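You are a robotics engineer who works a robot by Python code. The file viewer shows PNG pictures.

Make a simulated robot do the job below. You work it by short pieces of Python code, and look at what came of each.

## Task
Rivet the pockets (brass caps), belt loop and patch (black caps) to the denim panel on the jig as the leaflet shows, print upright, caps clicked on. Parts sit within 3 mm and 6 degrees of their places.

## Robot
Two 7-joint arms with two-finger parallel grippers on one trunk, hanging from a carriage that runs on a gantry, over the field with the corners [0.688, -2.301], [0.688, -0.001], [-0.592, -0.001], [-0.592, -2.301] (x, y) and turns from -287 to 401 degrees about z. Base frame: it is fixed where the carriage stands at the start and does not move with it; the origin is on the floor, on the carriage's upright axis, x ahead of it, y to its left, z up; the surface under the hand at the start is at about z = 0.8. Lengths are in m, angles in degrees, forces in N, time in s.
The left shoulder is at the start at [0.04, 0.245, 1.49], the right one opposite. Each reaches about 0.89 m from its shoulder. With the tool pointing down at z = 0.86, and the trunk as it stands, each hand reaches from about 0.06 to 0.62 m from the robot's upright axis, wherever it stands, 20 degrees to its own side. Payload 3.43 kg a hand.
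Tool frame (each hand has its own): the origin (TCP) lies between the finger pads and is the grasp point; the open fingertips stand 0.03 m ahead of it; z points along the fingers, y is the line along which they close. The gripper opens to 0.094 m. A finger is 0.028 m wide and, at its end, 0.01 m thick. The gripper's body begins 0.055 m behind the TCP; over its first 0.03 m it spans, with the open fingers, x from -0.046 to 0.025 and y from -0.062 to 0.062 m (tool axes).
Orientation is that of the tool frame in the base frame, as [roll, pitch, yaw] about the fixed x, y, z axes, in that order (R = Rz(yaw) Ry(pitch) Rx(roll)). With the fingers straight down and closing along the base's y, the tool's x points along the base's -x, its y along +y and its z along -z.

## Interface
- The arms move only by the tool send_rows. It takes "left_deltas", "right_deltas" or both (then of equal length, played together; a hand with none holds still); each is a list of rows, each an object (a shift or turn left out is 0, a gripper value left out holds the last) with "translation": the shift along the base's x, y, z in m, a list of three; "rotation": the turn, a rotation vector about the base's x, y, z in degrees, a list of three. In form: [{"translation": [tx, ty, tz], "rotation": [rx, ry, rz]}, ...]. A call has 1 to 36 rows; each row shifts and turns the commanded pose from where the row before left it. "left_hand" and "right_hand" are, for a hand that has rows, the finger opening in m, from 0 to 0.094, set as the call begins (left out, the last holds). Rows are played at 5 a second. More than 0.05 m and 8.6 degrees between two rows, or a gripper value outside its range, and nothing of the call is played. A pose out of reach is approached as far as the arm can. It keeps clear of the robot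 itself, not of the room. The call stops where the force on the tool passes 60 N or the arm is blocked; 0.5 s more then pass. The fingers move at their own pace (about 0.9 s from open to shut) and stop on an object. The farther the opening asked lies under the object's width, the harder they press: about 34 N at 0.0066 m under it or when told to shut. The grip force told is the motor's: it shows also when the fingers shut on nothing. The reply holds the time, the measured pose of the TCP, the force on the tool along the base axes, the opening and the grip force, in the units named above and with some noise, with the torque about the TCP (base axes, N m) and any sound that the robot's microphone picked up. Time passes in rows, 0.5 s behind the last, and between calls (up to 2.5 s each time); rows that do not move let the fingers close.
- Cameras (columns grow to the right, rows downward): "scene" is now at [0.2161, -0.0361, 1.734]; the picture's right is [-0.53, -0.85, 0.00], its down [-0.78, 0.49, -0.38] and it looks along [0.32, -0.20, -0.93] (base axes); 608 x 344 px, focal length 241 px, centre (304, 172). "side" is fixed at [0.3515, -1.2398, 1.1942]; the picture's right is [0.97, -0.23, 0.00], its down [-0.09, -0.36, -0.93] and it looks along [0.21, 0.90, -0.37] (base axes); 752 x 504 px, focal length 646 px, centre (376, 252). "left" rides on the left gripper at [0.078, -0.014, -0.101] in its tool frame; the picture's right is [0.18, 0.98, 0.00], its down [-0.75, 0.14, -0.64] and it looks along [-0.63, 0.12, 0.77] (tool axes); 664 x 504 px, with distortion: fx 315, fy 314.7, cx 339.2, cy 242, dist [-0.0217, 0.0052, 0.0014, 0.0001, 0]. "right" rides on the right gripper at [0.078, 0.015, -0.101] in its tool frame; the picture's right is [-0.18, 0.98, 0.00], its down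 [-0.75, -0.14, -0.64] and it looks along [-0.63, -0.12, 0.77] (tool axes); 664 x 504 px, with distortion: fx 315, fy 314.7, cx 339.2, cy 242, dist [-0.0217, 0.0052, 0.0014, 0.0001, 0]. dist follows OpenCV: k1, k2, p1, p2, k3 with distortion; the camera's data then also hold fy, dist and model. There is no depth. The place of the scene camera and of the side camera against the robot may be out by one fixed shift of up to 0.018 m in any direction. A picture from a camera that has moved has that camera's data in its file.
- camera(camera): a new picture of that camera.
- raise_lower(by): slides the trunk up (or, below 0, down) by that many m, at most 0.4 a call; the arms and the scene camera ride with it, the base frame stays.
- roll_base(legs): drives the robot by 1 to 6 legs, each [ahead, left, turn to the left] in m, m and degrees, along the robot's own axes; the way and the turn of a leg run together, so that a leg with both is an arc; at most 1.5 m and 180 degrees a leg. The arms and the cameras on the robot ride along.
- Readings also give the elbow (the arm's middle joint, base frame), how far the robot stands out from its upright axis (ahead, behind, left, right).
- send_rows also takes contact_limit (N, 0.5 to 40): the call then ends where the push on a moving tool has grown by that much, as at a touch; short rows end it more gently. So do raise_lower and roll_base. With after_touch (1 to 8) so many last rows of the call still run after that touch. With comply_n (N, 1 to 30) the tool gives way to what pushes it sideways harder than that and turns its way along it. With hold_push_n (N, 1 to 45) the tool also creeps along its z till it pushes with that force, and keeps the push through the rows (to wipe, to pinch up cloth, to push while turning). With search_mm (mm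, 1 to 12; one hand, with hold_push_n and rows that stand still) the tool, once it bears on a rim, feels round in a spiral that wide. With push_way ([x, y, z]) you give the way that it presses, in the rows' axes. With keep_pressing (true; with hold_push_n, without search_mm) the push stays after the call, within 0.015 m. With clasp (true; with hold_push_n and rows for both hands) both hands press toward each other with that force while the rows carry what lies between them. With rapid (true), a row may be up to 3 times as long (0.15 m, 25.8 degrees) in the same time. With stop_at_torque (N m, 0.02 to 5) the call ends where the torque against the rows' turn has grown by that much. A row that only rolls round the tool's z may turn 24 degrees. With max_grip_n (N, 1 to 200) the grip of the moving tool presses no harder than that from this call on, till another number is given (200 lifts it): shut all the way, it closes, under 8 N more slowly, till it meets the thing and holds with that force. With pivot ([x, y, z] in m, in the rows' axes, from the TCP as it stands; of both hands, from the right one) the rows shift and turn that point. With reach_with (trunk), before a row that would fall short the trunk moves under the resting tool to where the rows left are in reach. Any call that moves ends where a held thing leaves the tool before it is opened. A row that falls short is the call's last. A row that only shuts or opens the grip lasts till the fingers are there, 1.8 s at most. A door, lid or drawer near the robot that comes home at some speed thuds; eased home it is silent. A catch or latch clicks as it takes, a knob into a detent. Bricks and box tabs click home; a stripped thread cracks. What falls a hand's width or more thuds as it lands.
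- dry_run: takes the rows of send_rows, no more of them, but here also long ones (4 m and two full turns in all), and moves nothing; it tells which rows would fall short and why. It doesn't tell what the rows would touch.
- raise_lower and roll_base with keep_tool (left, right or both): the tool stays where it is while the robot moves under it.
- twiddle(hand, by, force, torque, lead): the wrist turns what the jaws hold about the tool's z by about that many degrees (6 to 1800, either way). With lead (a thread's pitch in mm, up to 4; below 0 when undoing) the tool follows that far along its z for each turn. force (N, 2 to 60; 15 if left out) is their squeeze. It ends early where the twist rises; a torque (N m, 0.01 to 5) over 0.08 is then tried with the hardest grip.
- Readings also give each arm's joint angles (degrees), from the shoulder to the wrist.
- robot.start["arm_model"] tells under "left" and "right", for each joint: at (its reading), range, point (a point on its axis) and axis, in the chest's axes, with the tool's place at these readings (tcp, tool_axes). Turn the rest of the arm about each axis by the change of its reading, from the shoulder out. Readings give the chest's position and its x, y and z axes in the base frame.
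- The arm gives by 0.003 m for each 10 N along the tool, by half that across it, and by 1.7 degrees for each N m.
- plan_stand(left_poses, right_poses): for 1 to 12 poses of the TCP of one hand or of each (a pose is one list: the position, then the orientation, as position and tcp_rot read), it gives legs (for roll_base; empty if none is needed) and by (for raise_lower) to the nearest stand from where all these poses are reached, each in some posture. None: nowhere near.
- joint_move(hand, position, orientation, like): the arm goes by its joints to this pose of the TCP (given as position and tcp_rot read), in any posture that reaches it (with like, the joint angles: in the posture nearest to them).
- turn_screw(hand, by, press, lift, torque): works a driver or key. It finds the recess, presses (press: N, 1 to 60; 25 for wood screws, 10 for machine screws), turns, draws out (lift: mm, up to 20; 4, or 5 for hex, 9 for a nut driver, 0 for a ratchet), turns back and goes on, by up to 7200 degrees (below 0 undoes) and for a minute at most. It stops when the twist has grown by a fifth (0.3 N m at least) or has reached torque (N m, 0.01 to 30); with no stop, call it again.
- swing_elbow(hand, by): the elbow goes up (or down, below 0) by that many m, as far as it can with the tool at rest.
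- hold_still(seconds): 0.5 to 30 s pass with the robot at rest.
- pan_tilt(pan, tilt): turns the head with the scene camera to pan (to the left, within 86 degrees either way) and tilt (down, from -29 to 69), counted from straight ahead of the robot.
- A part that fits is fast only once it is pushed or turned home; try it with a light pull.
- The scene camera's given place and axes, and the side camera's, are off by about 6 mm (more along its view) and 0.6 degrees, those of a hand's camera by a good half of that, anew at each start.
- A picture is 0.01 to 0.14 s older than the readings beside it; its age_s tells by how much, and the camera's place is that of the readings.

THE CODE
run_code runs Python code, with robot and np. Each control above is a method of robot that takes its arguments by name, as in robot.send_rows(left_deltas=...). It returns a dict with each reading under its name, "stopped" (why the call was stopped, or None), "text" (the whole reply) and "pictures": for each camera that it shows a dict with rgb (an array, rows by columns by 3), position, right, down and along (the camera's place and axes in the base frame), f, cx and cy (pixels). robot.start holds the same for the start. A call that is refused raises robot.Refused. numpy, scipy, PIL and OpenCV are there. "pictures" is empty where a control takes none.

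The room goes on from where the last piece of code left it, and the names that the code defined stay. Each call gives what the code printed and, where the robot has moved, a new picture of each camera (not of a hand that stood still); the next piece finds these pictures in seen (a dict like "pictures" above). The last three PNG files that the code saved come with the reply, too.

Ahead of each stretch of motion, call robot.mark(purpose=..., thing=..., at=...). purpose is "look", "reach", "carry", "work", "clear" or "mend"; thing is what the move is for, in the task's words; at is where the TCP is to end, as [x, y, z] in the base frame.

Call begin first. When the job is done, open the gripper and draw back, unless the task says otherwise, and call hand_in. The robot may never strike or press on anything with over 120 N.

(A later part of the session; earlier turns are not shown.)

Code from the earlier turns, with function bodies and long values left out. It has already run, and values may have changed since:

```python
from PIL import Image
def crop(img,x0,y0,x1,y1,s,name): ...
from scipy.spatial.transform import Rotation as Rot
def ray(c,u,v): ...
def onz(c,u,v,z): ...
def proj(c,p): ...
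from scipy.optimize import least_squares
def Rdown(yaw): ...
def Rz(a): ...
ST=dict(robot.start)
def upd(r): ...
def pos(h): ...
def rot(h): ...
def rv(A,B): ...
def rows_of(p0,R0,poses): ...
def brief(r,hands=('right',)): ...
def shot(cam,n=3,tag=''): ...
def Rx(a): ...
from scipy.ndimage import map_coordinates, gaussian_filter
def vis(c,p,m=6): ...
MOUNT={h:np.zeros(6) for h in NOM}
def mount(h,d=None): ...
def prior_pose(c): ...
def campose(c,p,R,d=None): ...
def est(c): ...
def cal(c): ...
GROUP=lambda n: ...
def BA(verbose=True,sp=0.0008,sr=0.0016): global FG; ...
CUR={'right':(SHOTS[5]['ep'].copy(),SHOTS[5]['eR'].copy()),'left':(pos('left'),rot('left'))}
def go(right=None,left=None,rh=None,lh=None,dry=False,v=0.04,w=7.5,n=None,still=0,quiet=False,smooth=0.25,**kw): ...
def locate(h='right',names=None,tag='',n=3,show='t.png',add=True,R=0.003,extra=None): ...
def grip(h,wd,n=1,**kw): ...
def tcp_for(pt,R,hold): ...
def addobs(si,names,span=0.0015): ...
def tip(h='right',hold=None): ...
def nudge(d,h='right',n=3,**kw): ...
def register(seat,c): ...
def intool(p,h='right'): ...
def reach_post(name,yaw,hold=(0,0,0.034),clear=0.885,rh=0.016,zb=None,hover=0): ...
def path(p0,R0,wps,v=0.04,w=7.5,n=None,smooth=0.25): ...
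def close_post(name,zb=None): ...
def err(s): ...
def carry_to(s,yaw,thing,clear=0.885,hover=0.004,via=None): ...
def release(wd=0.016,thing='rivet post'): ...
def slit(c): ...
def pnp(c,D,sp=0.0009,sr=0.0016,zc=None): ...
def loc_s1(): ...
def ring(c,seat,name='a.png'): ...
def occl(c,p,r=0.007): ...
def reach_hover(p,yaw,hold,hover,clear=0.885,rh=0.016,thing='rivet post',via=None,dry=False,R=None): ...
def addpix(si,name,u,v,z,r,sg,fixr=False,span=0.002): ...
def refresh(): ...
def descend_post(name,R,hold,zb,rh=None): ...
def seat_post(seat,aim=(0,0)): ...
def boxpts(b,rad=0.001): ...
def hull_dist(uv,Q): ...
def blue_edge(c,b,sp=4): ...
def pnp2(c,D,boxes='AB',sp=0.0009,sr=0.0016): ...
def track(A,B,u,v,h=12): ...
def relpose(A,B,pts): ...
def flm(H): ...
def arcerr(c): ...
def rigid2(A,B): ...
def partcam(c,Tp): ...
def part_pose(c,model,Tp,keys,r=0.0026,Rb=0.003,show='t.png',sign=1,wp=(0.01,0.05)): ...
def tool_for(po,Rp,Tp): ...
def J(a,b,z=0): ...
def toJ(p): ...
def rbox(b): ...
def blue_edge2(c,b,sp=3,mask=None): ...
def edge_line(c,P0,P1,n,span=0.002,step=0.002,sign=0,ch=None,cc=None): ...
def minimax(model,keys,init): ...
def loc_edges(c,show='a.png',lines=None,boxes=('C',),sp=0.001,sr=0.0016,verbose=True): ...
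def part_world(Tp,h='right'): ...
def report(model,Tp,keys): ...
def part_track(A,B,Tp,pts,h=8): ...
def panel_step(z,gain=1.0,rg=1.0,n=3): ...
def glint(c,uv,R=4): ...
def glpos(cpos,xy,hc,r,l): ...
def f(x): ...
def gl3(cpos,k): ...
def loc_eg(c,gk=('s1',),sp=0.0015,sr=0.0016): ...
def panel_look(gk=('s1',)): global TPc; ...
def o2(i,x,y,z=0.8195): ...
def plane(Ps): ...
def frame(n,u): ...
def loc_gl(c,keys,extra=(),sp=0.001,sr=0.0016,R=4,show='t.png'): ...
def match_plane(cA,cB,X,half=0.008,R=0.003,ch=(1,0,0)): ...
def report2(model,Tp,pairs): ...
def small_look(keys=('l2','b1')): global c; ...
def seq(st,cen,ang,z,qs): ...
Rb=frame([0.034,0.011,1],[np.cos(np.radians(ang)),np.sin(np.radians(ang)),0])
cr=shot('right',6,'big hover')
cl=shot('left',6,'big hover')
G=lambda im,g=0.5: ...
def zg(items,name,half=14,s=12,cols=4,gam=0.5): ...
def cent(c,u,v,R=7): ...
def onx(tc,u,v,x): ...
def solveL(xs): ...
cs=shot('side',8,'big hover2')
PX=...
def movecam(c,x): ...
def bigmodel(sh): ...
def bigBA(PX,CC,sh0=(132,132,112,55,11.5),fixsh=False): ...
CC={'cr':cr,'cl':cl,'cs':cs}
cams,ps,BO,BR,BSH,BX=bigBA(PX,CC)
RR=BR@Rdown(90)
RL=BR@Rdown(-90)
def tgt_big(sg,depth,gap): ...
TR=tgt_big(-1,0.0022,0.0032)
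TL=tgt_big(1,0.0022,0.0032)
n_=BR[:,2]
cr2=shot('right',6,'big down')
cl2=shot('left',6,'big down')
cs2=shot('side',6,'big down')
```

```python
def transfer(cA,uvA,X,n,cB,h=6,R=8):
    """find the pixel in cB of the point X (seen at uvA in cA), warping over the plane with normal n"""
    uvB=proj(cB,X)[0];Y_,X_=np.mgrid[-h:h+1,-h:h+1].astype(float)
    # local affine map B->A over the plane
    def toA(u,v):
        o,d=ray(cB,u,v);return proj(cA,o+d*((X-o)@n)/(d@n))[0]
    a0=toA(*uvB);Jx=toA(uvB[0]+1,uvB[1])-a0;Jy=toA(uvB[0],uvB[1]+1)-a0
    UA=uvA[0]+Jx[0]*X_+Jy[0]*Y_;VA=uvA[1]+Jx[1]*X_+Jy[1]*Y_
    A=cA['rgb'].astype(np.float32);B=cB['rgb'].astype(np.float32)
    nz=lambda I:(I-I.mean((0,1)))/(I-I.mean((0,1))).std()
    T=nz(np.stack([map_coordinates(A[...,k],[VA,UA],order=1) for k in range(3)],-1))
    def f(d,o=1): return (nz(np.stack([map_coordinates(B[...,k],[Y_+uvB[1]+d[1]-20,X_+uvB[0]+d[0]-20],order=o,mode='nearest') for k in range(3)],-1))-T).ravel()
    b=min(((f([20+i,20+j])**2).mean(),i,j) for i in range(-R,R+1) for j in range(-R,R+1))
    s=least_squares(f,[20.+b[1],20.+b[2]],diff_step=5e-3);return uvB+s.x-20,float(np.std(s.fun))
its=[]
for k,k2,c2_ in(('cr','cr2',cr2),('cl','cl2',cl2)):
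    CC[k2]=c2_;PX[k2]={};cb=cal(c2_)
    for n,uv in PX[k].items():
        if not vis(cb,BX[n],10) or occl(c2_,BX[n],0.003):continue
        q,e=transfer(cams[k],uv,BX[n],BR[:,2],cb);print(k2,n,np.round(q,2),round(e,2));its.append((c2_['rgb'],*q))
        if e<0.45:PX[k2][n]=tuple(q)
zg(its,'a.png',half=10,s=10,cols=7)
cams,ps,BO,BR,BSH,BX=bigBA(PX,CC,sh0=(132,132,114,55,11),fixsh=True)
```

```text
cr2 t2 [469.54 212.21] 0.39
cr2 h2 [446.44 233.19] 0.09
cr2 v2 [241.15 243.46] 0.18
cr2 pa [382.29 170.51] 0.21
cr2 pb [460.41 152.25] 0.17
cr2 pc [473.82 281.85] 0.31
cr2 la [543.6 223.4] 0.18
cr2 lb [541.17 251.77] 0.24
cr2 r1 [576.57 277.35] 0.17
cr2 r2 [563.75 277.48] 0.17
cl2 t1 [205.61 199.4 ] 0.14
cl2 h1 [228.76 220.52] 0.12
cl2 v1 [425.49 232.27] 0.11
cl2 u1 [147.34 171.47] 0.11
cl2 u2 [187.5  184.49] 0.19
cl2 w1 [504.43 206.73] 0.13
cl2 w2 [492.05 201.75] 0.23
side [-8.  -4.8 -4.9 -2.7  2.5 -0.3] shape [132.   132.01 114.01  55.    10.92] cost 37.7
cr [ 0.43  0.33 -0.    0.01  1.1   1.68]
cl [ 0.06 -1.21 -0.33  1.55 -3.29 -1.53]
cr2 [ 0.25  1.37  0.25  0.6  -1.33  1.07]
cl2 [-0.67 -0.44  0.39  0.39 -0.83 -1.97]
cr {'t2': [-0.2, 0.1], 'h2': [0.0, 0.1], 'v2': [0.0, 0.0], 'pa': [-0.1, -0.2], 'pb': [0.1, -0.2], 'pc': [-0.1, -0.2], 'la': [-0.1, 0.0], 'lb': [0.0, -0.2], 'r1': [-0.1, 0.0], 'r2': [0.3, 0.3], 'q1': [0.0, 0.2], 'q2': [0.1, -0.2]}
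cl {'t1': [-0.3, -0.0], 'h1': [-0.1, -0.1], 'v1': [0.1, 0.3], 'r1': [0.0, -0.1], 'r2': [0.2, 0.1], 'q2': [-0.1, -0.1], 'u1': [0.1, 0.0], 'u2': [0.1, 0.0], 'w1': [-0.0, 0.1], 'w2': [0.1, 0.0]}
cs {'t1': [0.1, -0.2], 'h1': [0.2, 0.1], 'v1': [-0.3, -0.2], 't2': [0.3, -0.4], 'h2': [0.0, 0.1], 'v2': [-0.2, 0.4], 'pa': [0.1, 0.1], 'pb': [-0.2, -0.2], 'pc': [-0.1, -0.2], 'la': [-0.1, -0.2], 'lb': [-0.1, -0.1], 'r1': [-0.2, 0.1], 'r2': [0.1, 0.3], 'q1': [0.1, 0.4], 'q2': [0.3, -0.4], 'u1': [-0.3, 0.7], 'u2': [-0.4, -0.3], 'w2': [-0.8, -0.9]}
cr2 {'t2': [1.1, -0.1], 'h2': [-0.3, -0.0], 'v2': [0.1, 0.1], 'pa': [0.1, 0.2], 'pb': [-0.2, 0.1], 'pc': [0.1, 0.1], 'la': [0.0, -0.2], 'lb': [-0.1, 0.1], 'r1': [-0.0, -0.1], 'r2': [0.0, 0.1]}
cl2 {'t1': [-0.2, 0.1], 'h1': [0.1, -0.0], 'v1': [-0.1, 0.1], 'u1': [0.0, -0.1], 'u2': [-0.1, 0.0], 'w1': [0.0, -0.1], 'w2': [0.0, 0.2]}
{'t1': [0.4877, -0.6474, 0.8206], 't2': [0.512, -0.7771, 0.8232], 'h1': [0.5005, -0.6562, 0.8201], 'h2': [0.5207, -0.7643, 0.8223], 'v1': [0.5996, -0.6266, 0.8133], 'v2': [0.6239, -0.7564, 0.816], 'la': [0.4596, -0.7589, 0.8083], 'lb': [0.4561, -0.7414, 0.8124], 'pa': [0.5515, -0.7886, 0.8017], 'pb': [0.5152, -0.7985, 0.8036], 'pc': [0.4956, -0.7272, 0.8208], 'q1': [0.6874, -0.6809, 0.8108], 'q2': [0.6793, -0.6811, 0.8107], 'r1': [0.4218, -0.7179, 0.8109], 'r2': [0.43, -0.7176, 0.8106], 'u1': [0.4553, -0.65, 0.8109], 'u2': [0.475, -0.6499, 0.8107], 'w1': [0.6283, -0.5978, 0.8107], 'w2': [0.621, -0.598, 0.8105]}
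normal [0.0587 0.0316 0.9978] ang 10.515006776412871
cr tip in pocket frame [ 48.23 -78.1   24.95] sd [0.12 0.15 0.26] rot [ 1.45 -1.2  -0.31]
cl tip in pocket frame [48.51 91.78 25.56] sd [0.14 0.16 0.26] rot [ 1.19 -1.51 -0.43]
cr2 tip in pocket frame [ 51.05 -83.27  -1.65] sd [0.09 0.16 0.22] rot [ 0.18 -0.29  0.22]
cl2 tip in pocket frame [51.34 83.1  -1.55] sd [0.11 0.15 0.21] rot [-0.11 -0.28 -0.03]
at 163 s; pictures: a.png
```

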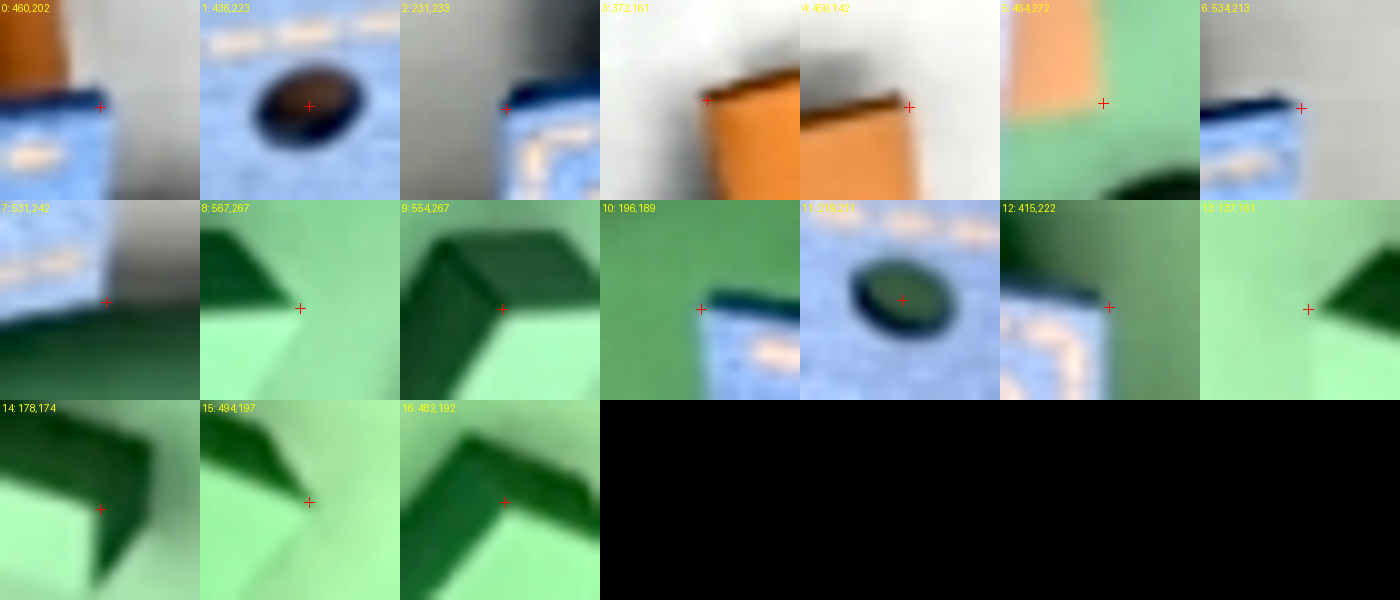

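```python
CUR['right']=ps['cr2'];CUR['left']=ps['cl2'];SIDE=cams['cs'];n_=BR[:,2]
r=go(right=[(CUR['right'][0]+BR@[0.0005,0.001,-0.0015],None)],left=[(CUR['left'][0]+BR@[0.0003,-0.001,-0.0015],None)],n=3)
def hands_on_big(tag,ref=('cr2','cl2'),show='a.png'):
    out={};its=[]
    for k,h in zip(ref,('right','left')):
        c=shot(h,5,tag);c['ep'],c['eR']=prior_pose(c);cb=cal(c);D=[]
        for n,uv in PX[k].items():
            if not vis(cb,BX[n],10) or occl(c,BX[n],0.003):continue
            q,e=transfer(cams[k],uv,BX[n],BR[:,2],cb);its.append((c['rgb'],*q))
            if e<0.45:D.append((n,q))
        out[h]=(c,D)
    if show:zg(its,show,half=10,s=10,cols=7)
    return out
def fitpose(c,X,U,sp=0.001,sr=0.0025,su=0.2):
    p0,R0=prior_pose(c);X=np.array(X);U=np.array(U)
    def f(x):
        x=x*1e-3;return np.r_[(proj(campose(c,p0+x[:3],Rot.from_rotvec(x[3:]).as_matrix()@R0),X)-U).ravel()/su,x[:3]/sp,x[3:]/sr]
    s=least_squares(f,np.zeros(6)+0.01,loss='soft_l1',f_scale=2);x=s.x*1e-3;c['ep']=p0+x[:3];c['eR']=Rot.from_rotvec(x[3:]).as_matrix()@R0
    print(c['cam'],'fit',np.round(s.x,2),'res',np.round(s.fun[:-6]*su,1).tolist());CUR[c['cam']]=(c['ep'].copy(),c['eR'].copy())
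o=hands_on_big('big deeper')
for h,(c,D) in o.items():
    fitpose(c,[BX[n] for n,q in D],[q for n,q in D]);print(h,'tip',np.round(BR.T@(c['ep']+c['eR']@[0,0,0.03]-BO)*1e3,2))
```

```text
right t 163.9 p [0.5776, -0.7804, 0.8455] rot [176.5, -1.1, -79.3] F [0.3, 0.6, 0.1] w 0.0088 g 0.1 q [36.1, 37.3, -85.8, 85.4, -55.7, -35.9, 41.0]
   read-cmd [-0.1  0.6 -0.9] [-0.09  0.16 -0.1 ] elbow [0.5449, -1.0265, 1.255]
left t 163.9 p [0.5465, -0.6188, 0.8439] rot [-176.6, 1.2, 100.7] F [-0.1, -0.3, -0.2] w 0.0073 g 0.1 q [5.9, -4.1, -41.0, 67.9, -16.4, -76.5, -38.4]
   read-cmd [-1.1  0.5  0.7] [0.12 0.03 0.15] elbow [0.2604, -0.4491, 1.1539]
right fit [-0.04  0.13 -0.12  1.27 -2.66 -0.18] res [1.0, -0.1, -0.3, -0.1, -0.1, -0.0, 0.1, 0.1, -0.2, 0.1, 0.0, 0.1, -0.0, -0.1, -0.1, 0.1, -0.1, -0.2, 0.1, 0.1]
right tip [ 51.55 -82.14  -3.78]
left fit [-0.27 -1.03  0.09 -0.21 -1.7  -2.58] res [-0.2, 0.0, 0.1, 0.0, 0.1, 0.1, 0.1, -0.1, -0.0, -0.0, -0.0, -0.1, -0.1, 0.1]
left tip [51.19 82.48 -3.23]
at 164 s; pictures: scene, side, a.png
```

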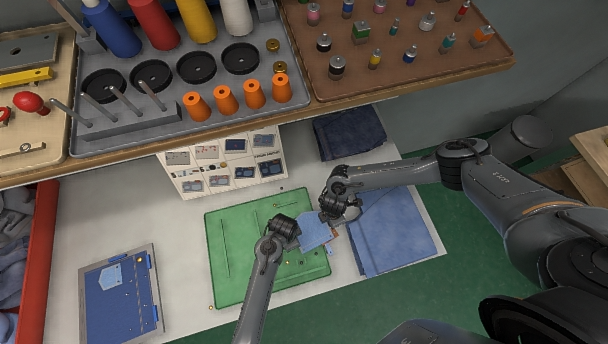

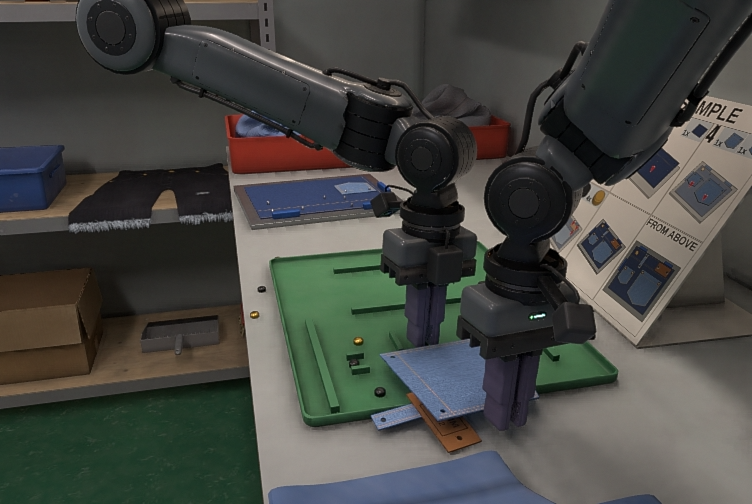

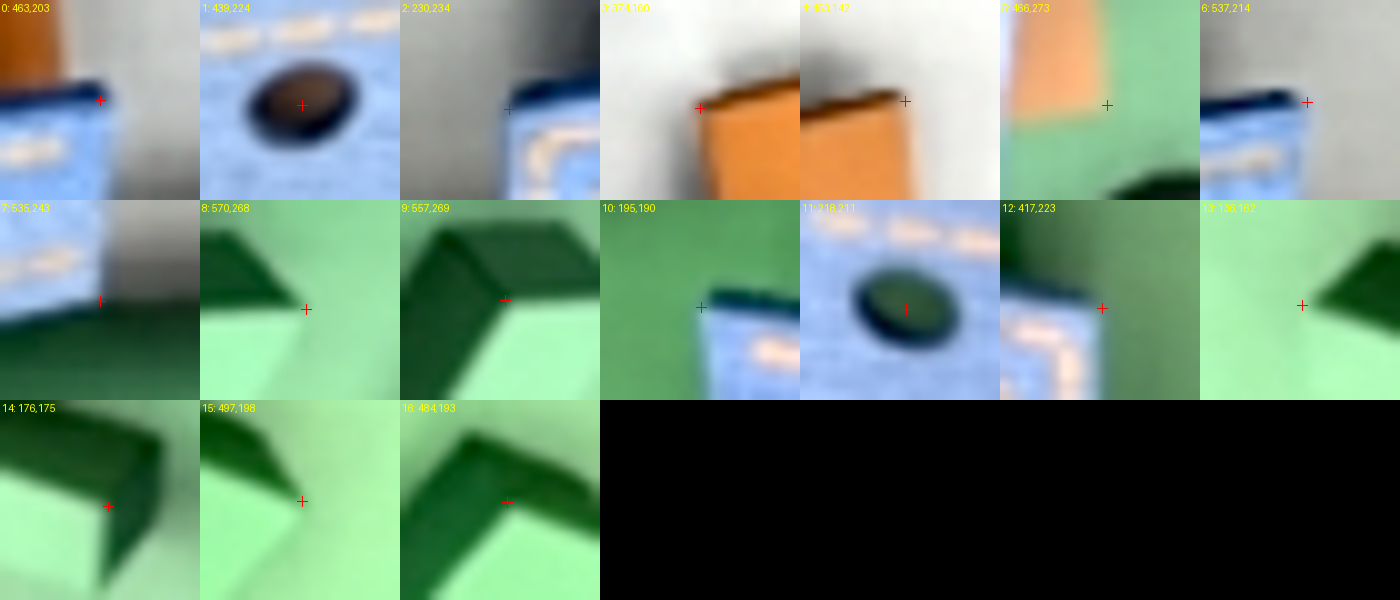

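```python
OB=o
Z=[{'translation':[0,0,0]}]
piv=((CUR['left'][0]-CUR['right'][0])/2-n_*0.027).tolist()
r=upd(robot.send_rows(right_deltas=Z*5,left_deltas=Z*5,clasp=True,hold_push_n=8,pivot=piv));print(r['text'])
o=hands_on_big('big clasped')
for h,(c,D) in o.items():
    Ds=[(n,q) for n,q in D if n[0] not in 'thv'];fitpose(c,[BX[n] for n,q in Ds],[q for n,q in Ds]);print(h,'tip',np.round(BR.T@(c['ep']+c['eR']@[0,0,0.03]-BO)*1e3,2))
    print({n:np.round(q-proj(cal(c),BX[n])[0],2).tolist() for n,q in D if n[0] in 'thv'})
```

```text
time_s: 165.1
left_position: [0.5486, -0.6213, 0.8423]
left_tcp_rot: [-176.2, 0.7, 100.9]
left_wrist_force: [-2.5, 8.0, 3.4]
left_mean force: [-1.64, 5.76, 1.97]
left_wrist_torque: [0.26, -0.02, -0.02]
left_gripper_width: 0.0072
left_grasp_force: 0.1
left_joint angles: [6.5, -4.7, -41.5, 66.8, -16.0, -76.9, -38.1]
left_elbow: [0.2648, -0.4534, 1.1561]
right_position: [0.5771, -0.7783, 0.8442]
right_tcp_rot: [176.6, -1.8, -79.5]
right_wrist_force: [1.5, -7.8, 0.7]
right_mean force: [1.09, -5.15, 0.16]
right_wrist_torque: [-0.2, -0.06, 0.01]
right_gripper_width: 0.0089
right_grasp_force: 0.0
right_joint angles: [36.2, 36.5, -85.8, 84.8, -56.4, -36.6, 41.7]
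right_elbow: [0.543, -1.0186, 1.2537]
left joints allow a turn about the tool's z of: [250.0, -50.0]
right joints allow a turn about the tool's z of: [300.0, -250.0]
trunk travel left (down, up): [-0.641, 0.14]
robot x, y, heading: [0.2194, -0.6759, 16.1]
stands out: [0.418, 0.094, 0.311, 0.496]
chest position: [0.2221, -0.6721, 1.4873]
chest axes: [[0.9606, 0.2778, 0.0001], [-0.2778, 0.9606, 0.0001], [0.0, -0.0001, 1.0]]
head pan, tilt: [-32.3, 67.7]
right fit [-0.65  0.46  0.26 -1.13 -1.5   0.33] res [0.1, -0.1, 0.1, -0.2, -0.1, 0.5, -0.3, 0.4, -0.3, 0.5, 0.2, -0.6, 0.3, -0.6]
right tip [ 51.52 -79.69  -4.44]
{'t2': [-1.09, 0.69], 'h2': [0.36, 0.56], 'v2': [0.55, 0.47]}
left fit [-0.47 -0.87  1.1   0.3  -1.41 -3.54] res [0.0, -0.0, -0.0, -0.0, 0.0, -0.0, -0.0, 0.1]
left tip [50.94 79.8  -3.63]
{'t1': [0.86, -1.1], 'h1': [0.38, -0.99], 'v1': [0.27, -0.71]}
at 165 s; pictures: scene, left, side, a.png
```

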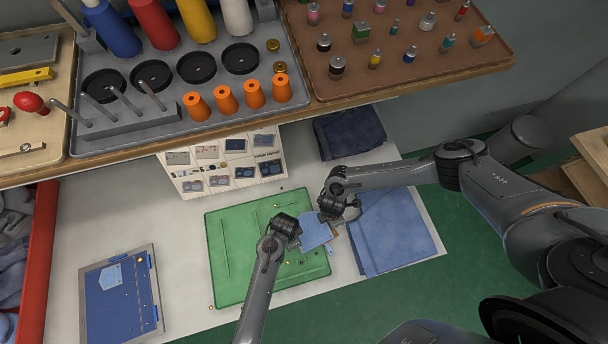

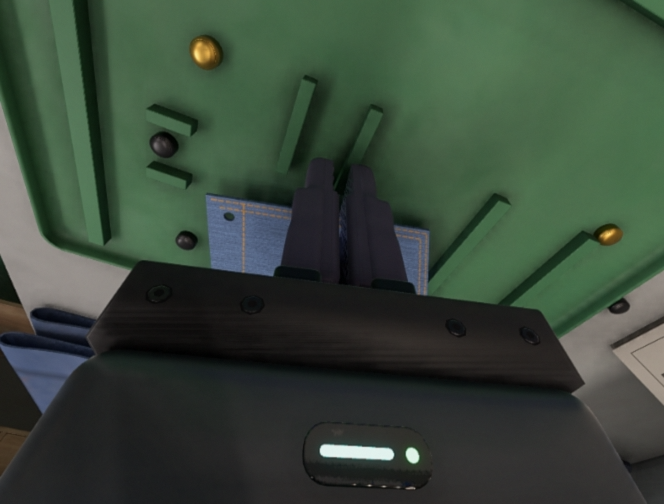

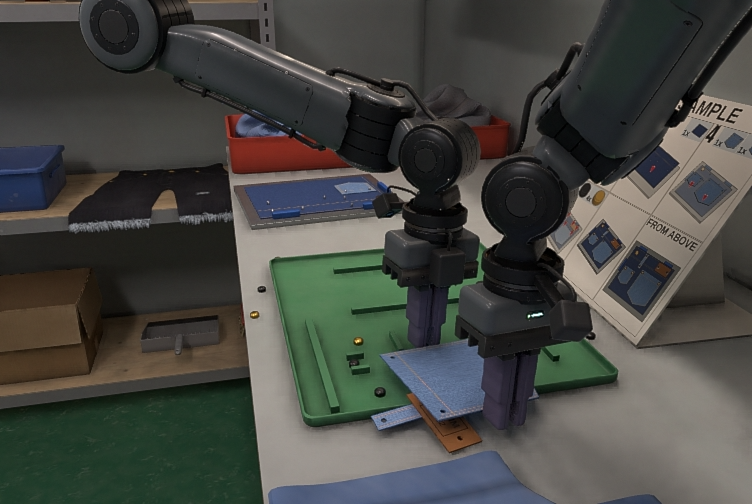

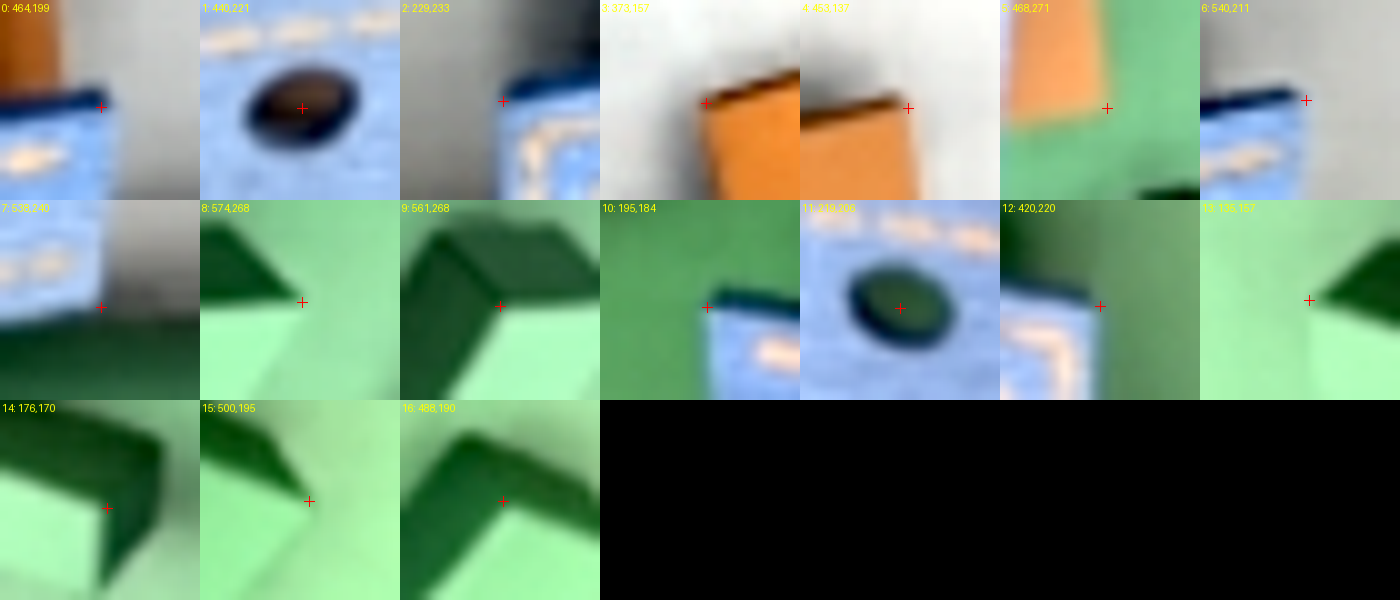

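```python
OC=o
COM=BO+BR@[0.0515,0,0]
def both(dp_list,n=None,v=0.03,w=6,dry=False,f=8,still=0,**kw):
    """dp_list: waypoints (shift,rotation matrix) of the pocket's middle, from where it is now"""
    PP=path(np.zeros(3),np.eye(3),dp_list,v,w,n);rows=rows_of(np.zeros(3),np.eye(3),PP)+Z*still
    pr,pl=pos('right'),pos('left');piv=((pl-pr)/2+(rot('right')+rot('left'))@[0,0,0.0135]).tolist()
    if dry: r=robot.dry_run(right_deltas=rows,left_deltas=rows,pivot=piv);print(len(rows),r['text']);return r
    r=upd(robot.send_rows(right_deltas=rows,left_deltas=rows,clasp=True,hold_push_n=f,pivot=piv,**kw));brief(r,('right','left'))
    print('   apart',np.round(np.linalg.norm(pos('left')-pos('right'))*1e3,1),'elbows',r['right_elbow'],r['left_elbow']);return r
lev=Rz(10.515)@BR.T;print(rv(np.eye(3),lev))
robot.mark(purpose='carry',thing='big pocket',at=[0.546,0.007,0.847])
r=both([(n_*0.012,np.eye(3)),(np.array([0,0.002,0.04]),lev)],v=0.012,w=1.5)
cr3=shot('right',5,'big lifted');cl3=shot('left',5,'big lifted');cs3=shot('side',5,'big lifted')
crop(cs3['rgb'],350,270,570,470,6,'a.png')
```

```text
[ 1.81184093 -3.36787859 -0.03710403]
right t 167.2 p [0.5755, -0.7772, 0.8833] rot [-179.9, -0.7, -79.3] F [2.0, -6.8, 0.4] w 0.0089 g 0.0 q [36.7, 41.1, -84.3, 95.2, -58.2, -40.7, 45.7]
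left t 167.2 p [0.5451, -0.6199, 0.8834] rot [-179.7, -0.4, 100.8] F [-2.4, 6.4, 0.0] w 0.0074 g 0.0 q [4.4, -1.4, -44.4, 78.4, -15.5, -82.7, -35.6]
   apart 160.2 elbows [0.5436, -1.0413, 1.27] [0.2448, -0.4406, 1.1503]
at 167 s; pictures: scene, right, left, side, a.png
```

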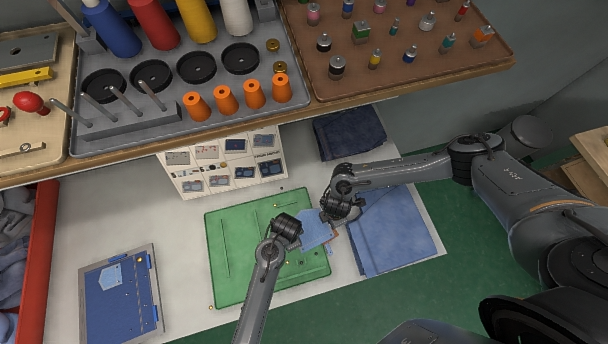

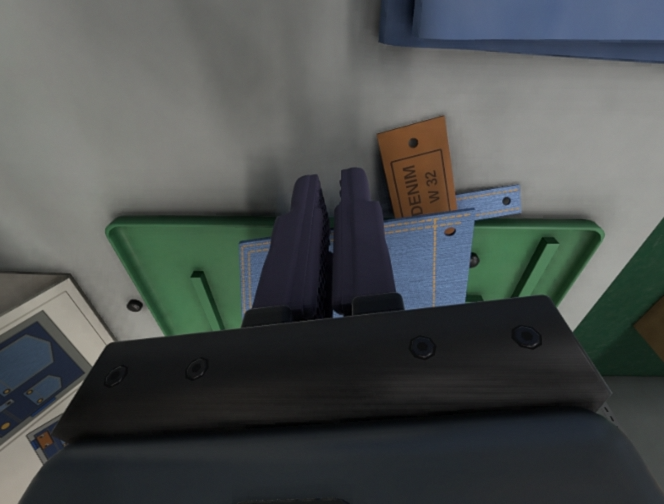

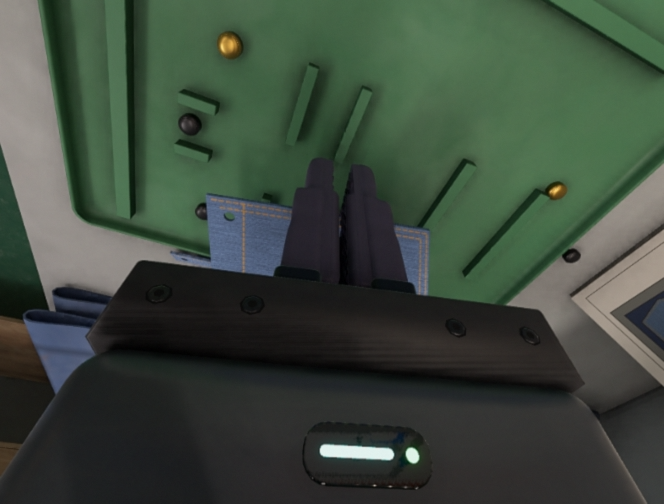

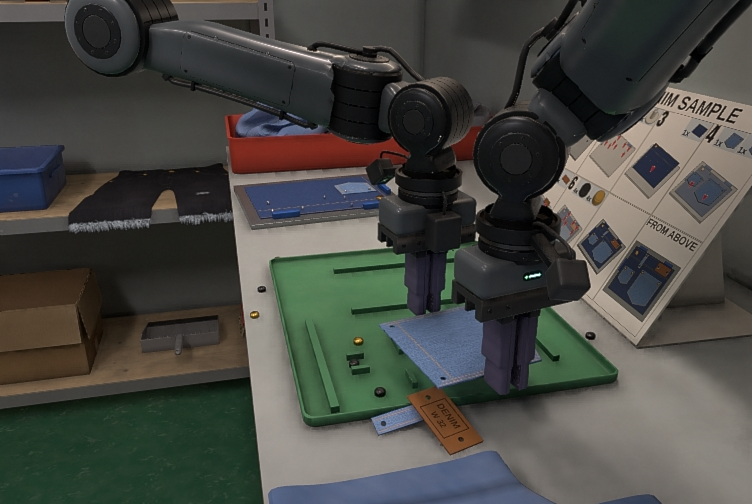

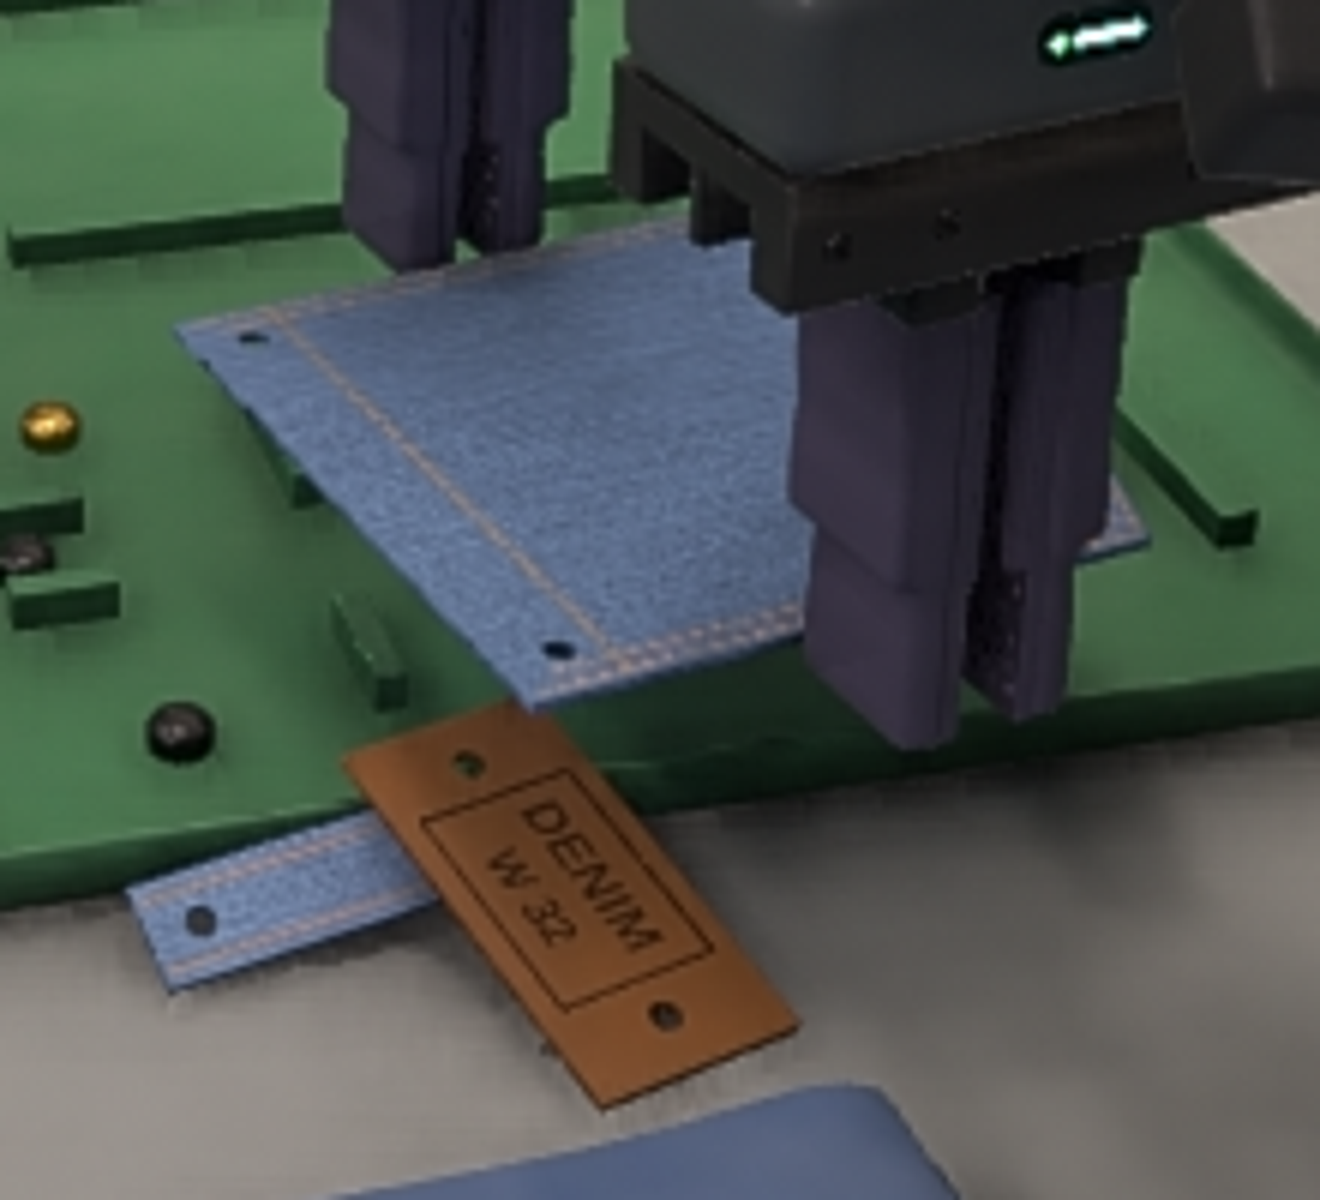

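```python
mid=(pos('right')+pos('left'))/2;print(mid,J(-0.092,0.1135))
d=np.array([0.4665,-0.520,mid[2]+0.003])-mid
try: both([(d,Rz(84.3))],n=34,dry=True)
except Exception as e: print('ERR',e)
```

```text
[ 0.5603  -0.69855  0.88335] [ 4.66034731e-01 -3.71430389e-04  8.11395743e-01]
34 every row is in reach
at 167 s; pictures: scene, side
```

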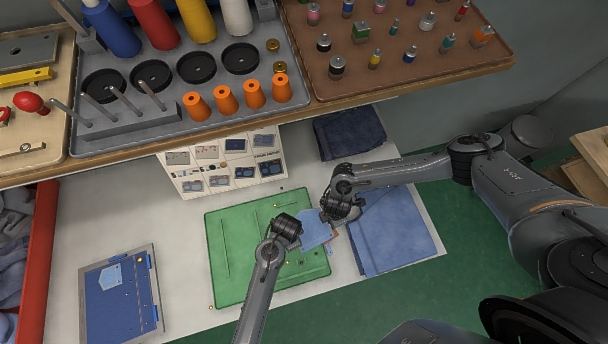

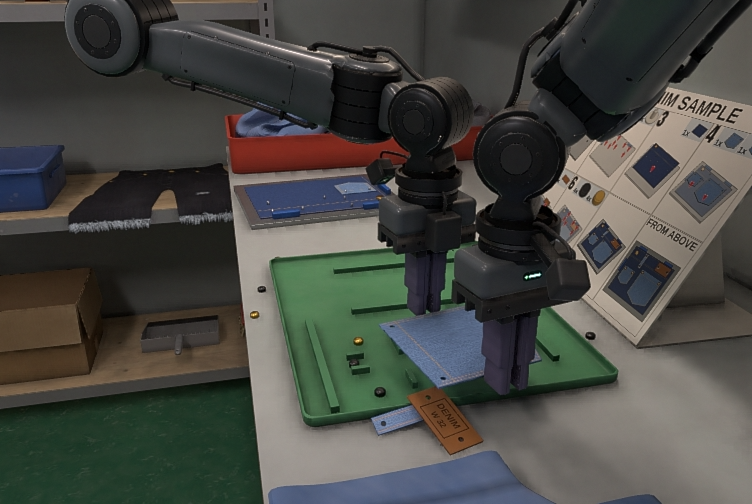

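```python
r=both([(d,Rz(84.3))],n=34,f=10)
cr4=shot('right',5,'big turned');cl4=shot('left',5,'big turned')
```

```text
right t 174.5 p [0.5474, -0.5059, 0.887] rot [180.0, -0.9, 4.8] F [10.2, 0.5, 0.5] w 0.0089 g 0.4 q [51.4, -5.1, -101.0, 58.9, -62.4, -29.7, -18.1]
left t 174.5 p [0.3899, -0.5231, 0.886] rot [179.9, -0.6, -175.0] F [-9.9, -0.5, 0.2] w 0.0074 g 0.1 q [-22.4, 14.4, -40.7, 106.0, 23.1, -79.6, 8.8]
   apart 158.4 elbows [0.5599, -0.7676, 1.2743] [0.0721, -0.3902, 1.1697]
at 175 s; pictures: scene, right, left, side
```

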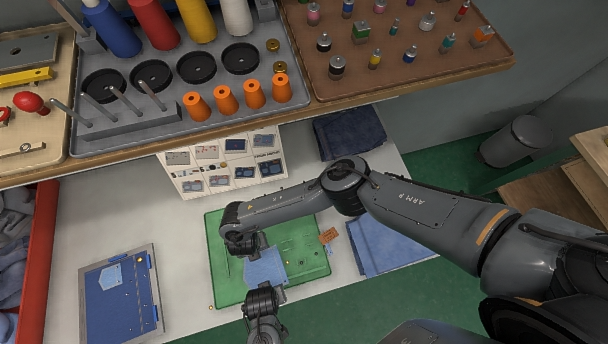

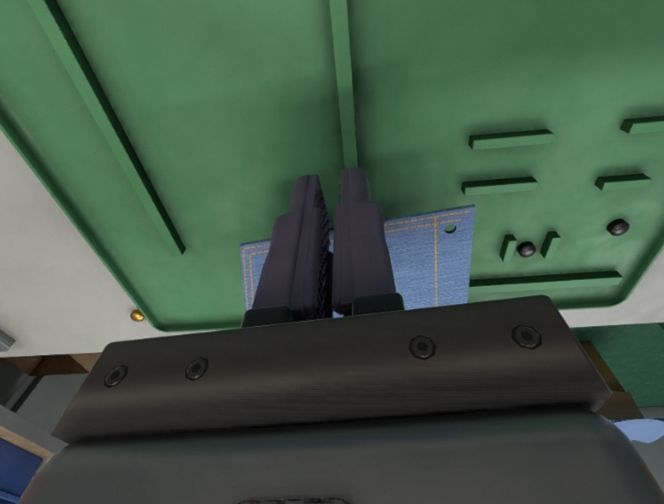

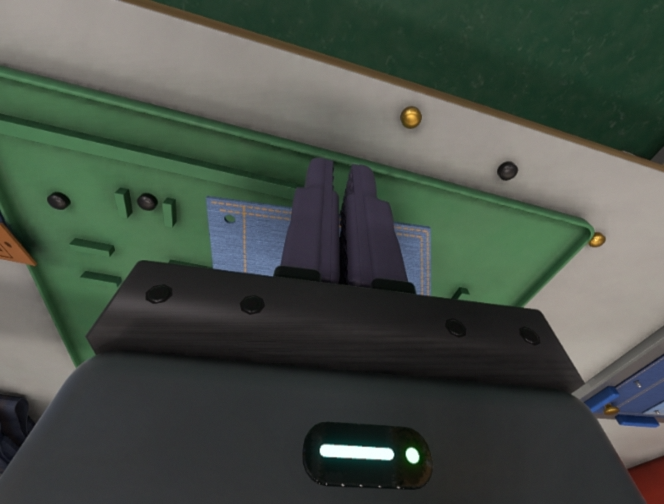

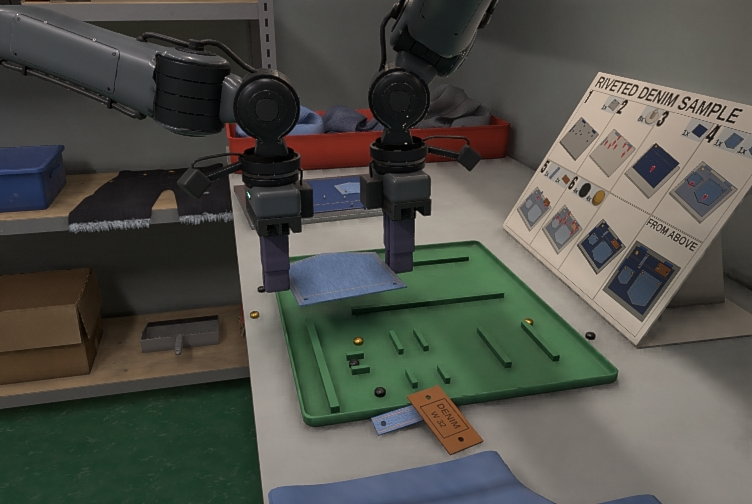

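```python
hd=np.radians(ST['robot x, y, heading'][2]) if 'robot x, y, heading' in ST else np.radians(16.1)
dw=np.array([-0.003,0.510])
r=upd(robot.roll_base(legs=[[float(dw[0]*np.cos(hd)+dw[1]*np.sin(hd)),float(-dw[0]*np.sin(hd)+dw[1]*np.cos(hd)),0]]))
print(r['text'])
cr5=shot('right',6,'big over jig');cl5=shot('left',6,'big over jig')
Image.fromarray(cr5['rgb']).resize((1328,1008),Image.BICUBIC).save('a.png')
Image.fromarray(cl5['rgb']).resize((1328,1008),Image.BICUBIC).save('b.png')
```

```text
time_s: 177.5
left_position: [0.3915, -0.0319, 0.8866]
left_tcp_rot: [180.0, -1.0, -175.2]
left_wrist_force: [-9.6, -0.1, -0.1]
left_wrist_torque: [0.0, 0.24, 0.05]
left_gripper_width: 0.0074
left_grasp_force: 0.0
left_joint angles: [-22.4, 14.1, -40.3, 106.0, 22.8, -80.2, 8.6]
left_elbow: [0.077, 0.1014, 1.1716]
right_position: [0.5494, -0.0163, 0.8876]
right_tcp_rot: [179.9, -0.9, 4.5]
right_wrist_force: [9.4, 0.0, -0.3]
right_wrist_torque: [0.02, -0.24, 0.05]
right_gripper_width: 0.0089
right_grasp_force: 0.6
right_joint angles: [51.4, -5.0, -101.0, 59.1, -62.6, -29.8, -18.0]
right_elbow: [0.5585, -0.2804, 1.2731]
trunk travel left (down, up): [-0.641, 0.14]
robot x, y, heading: [0.2223, -0.1805, 15.7]
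stands out: [0.458, 0.142, 0.381, 0.309]
chest position: [0.2214, -0.1795, 1.4876]
chest axes: [[0.9619, 0.2733, -0.0001], [-0.2733, 0.9619, -0.0004], [0.0, 0.0004, 1.0]]
head pan, tilt: [-32.3, 67.7]
at 178 s; pictures: scene, right, left, side, a.png, b.png
```

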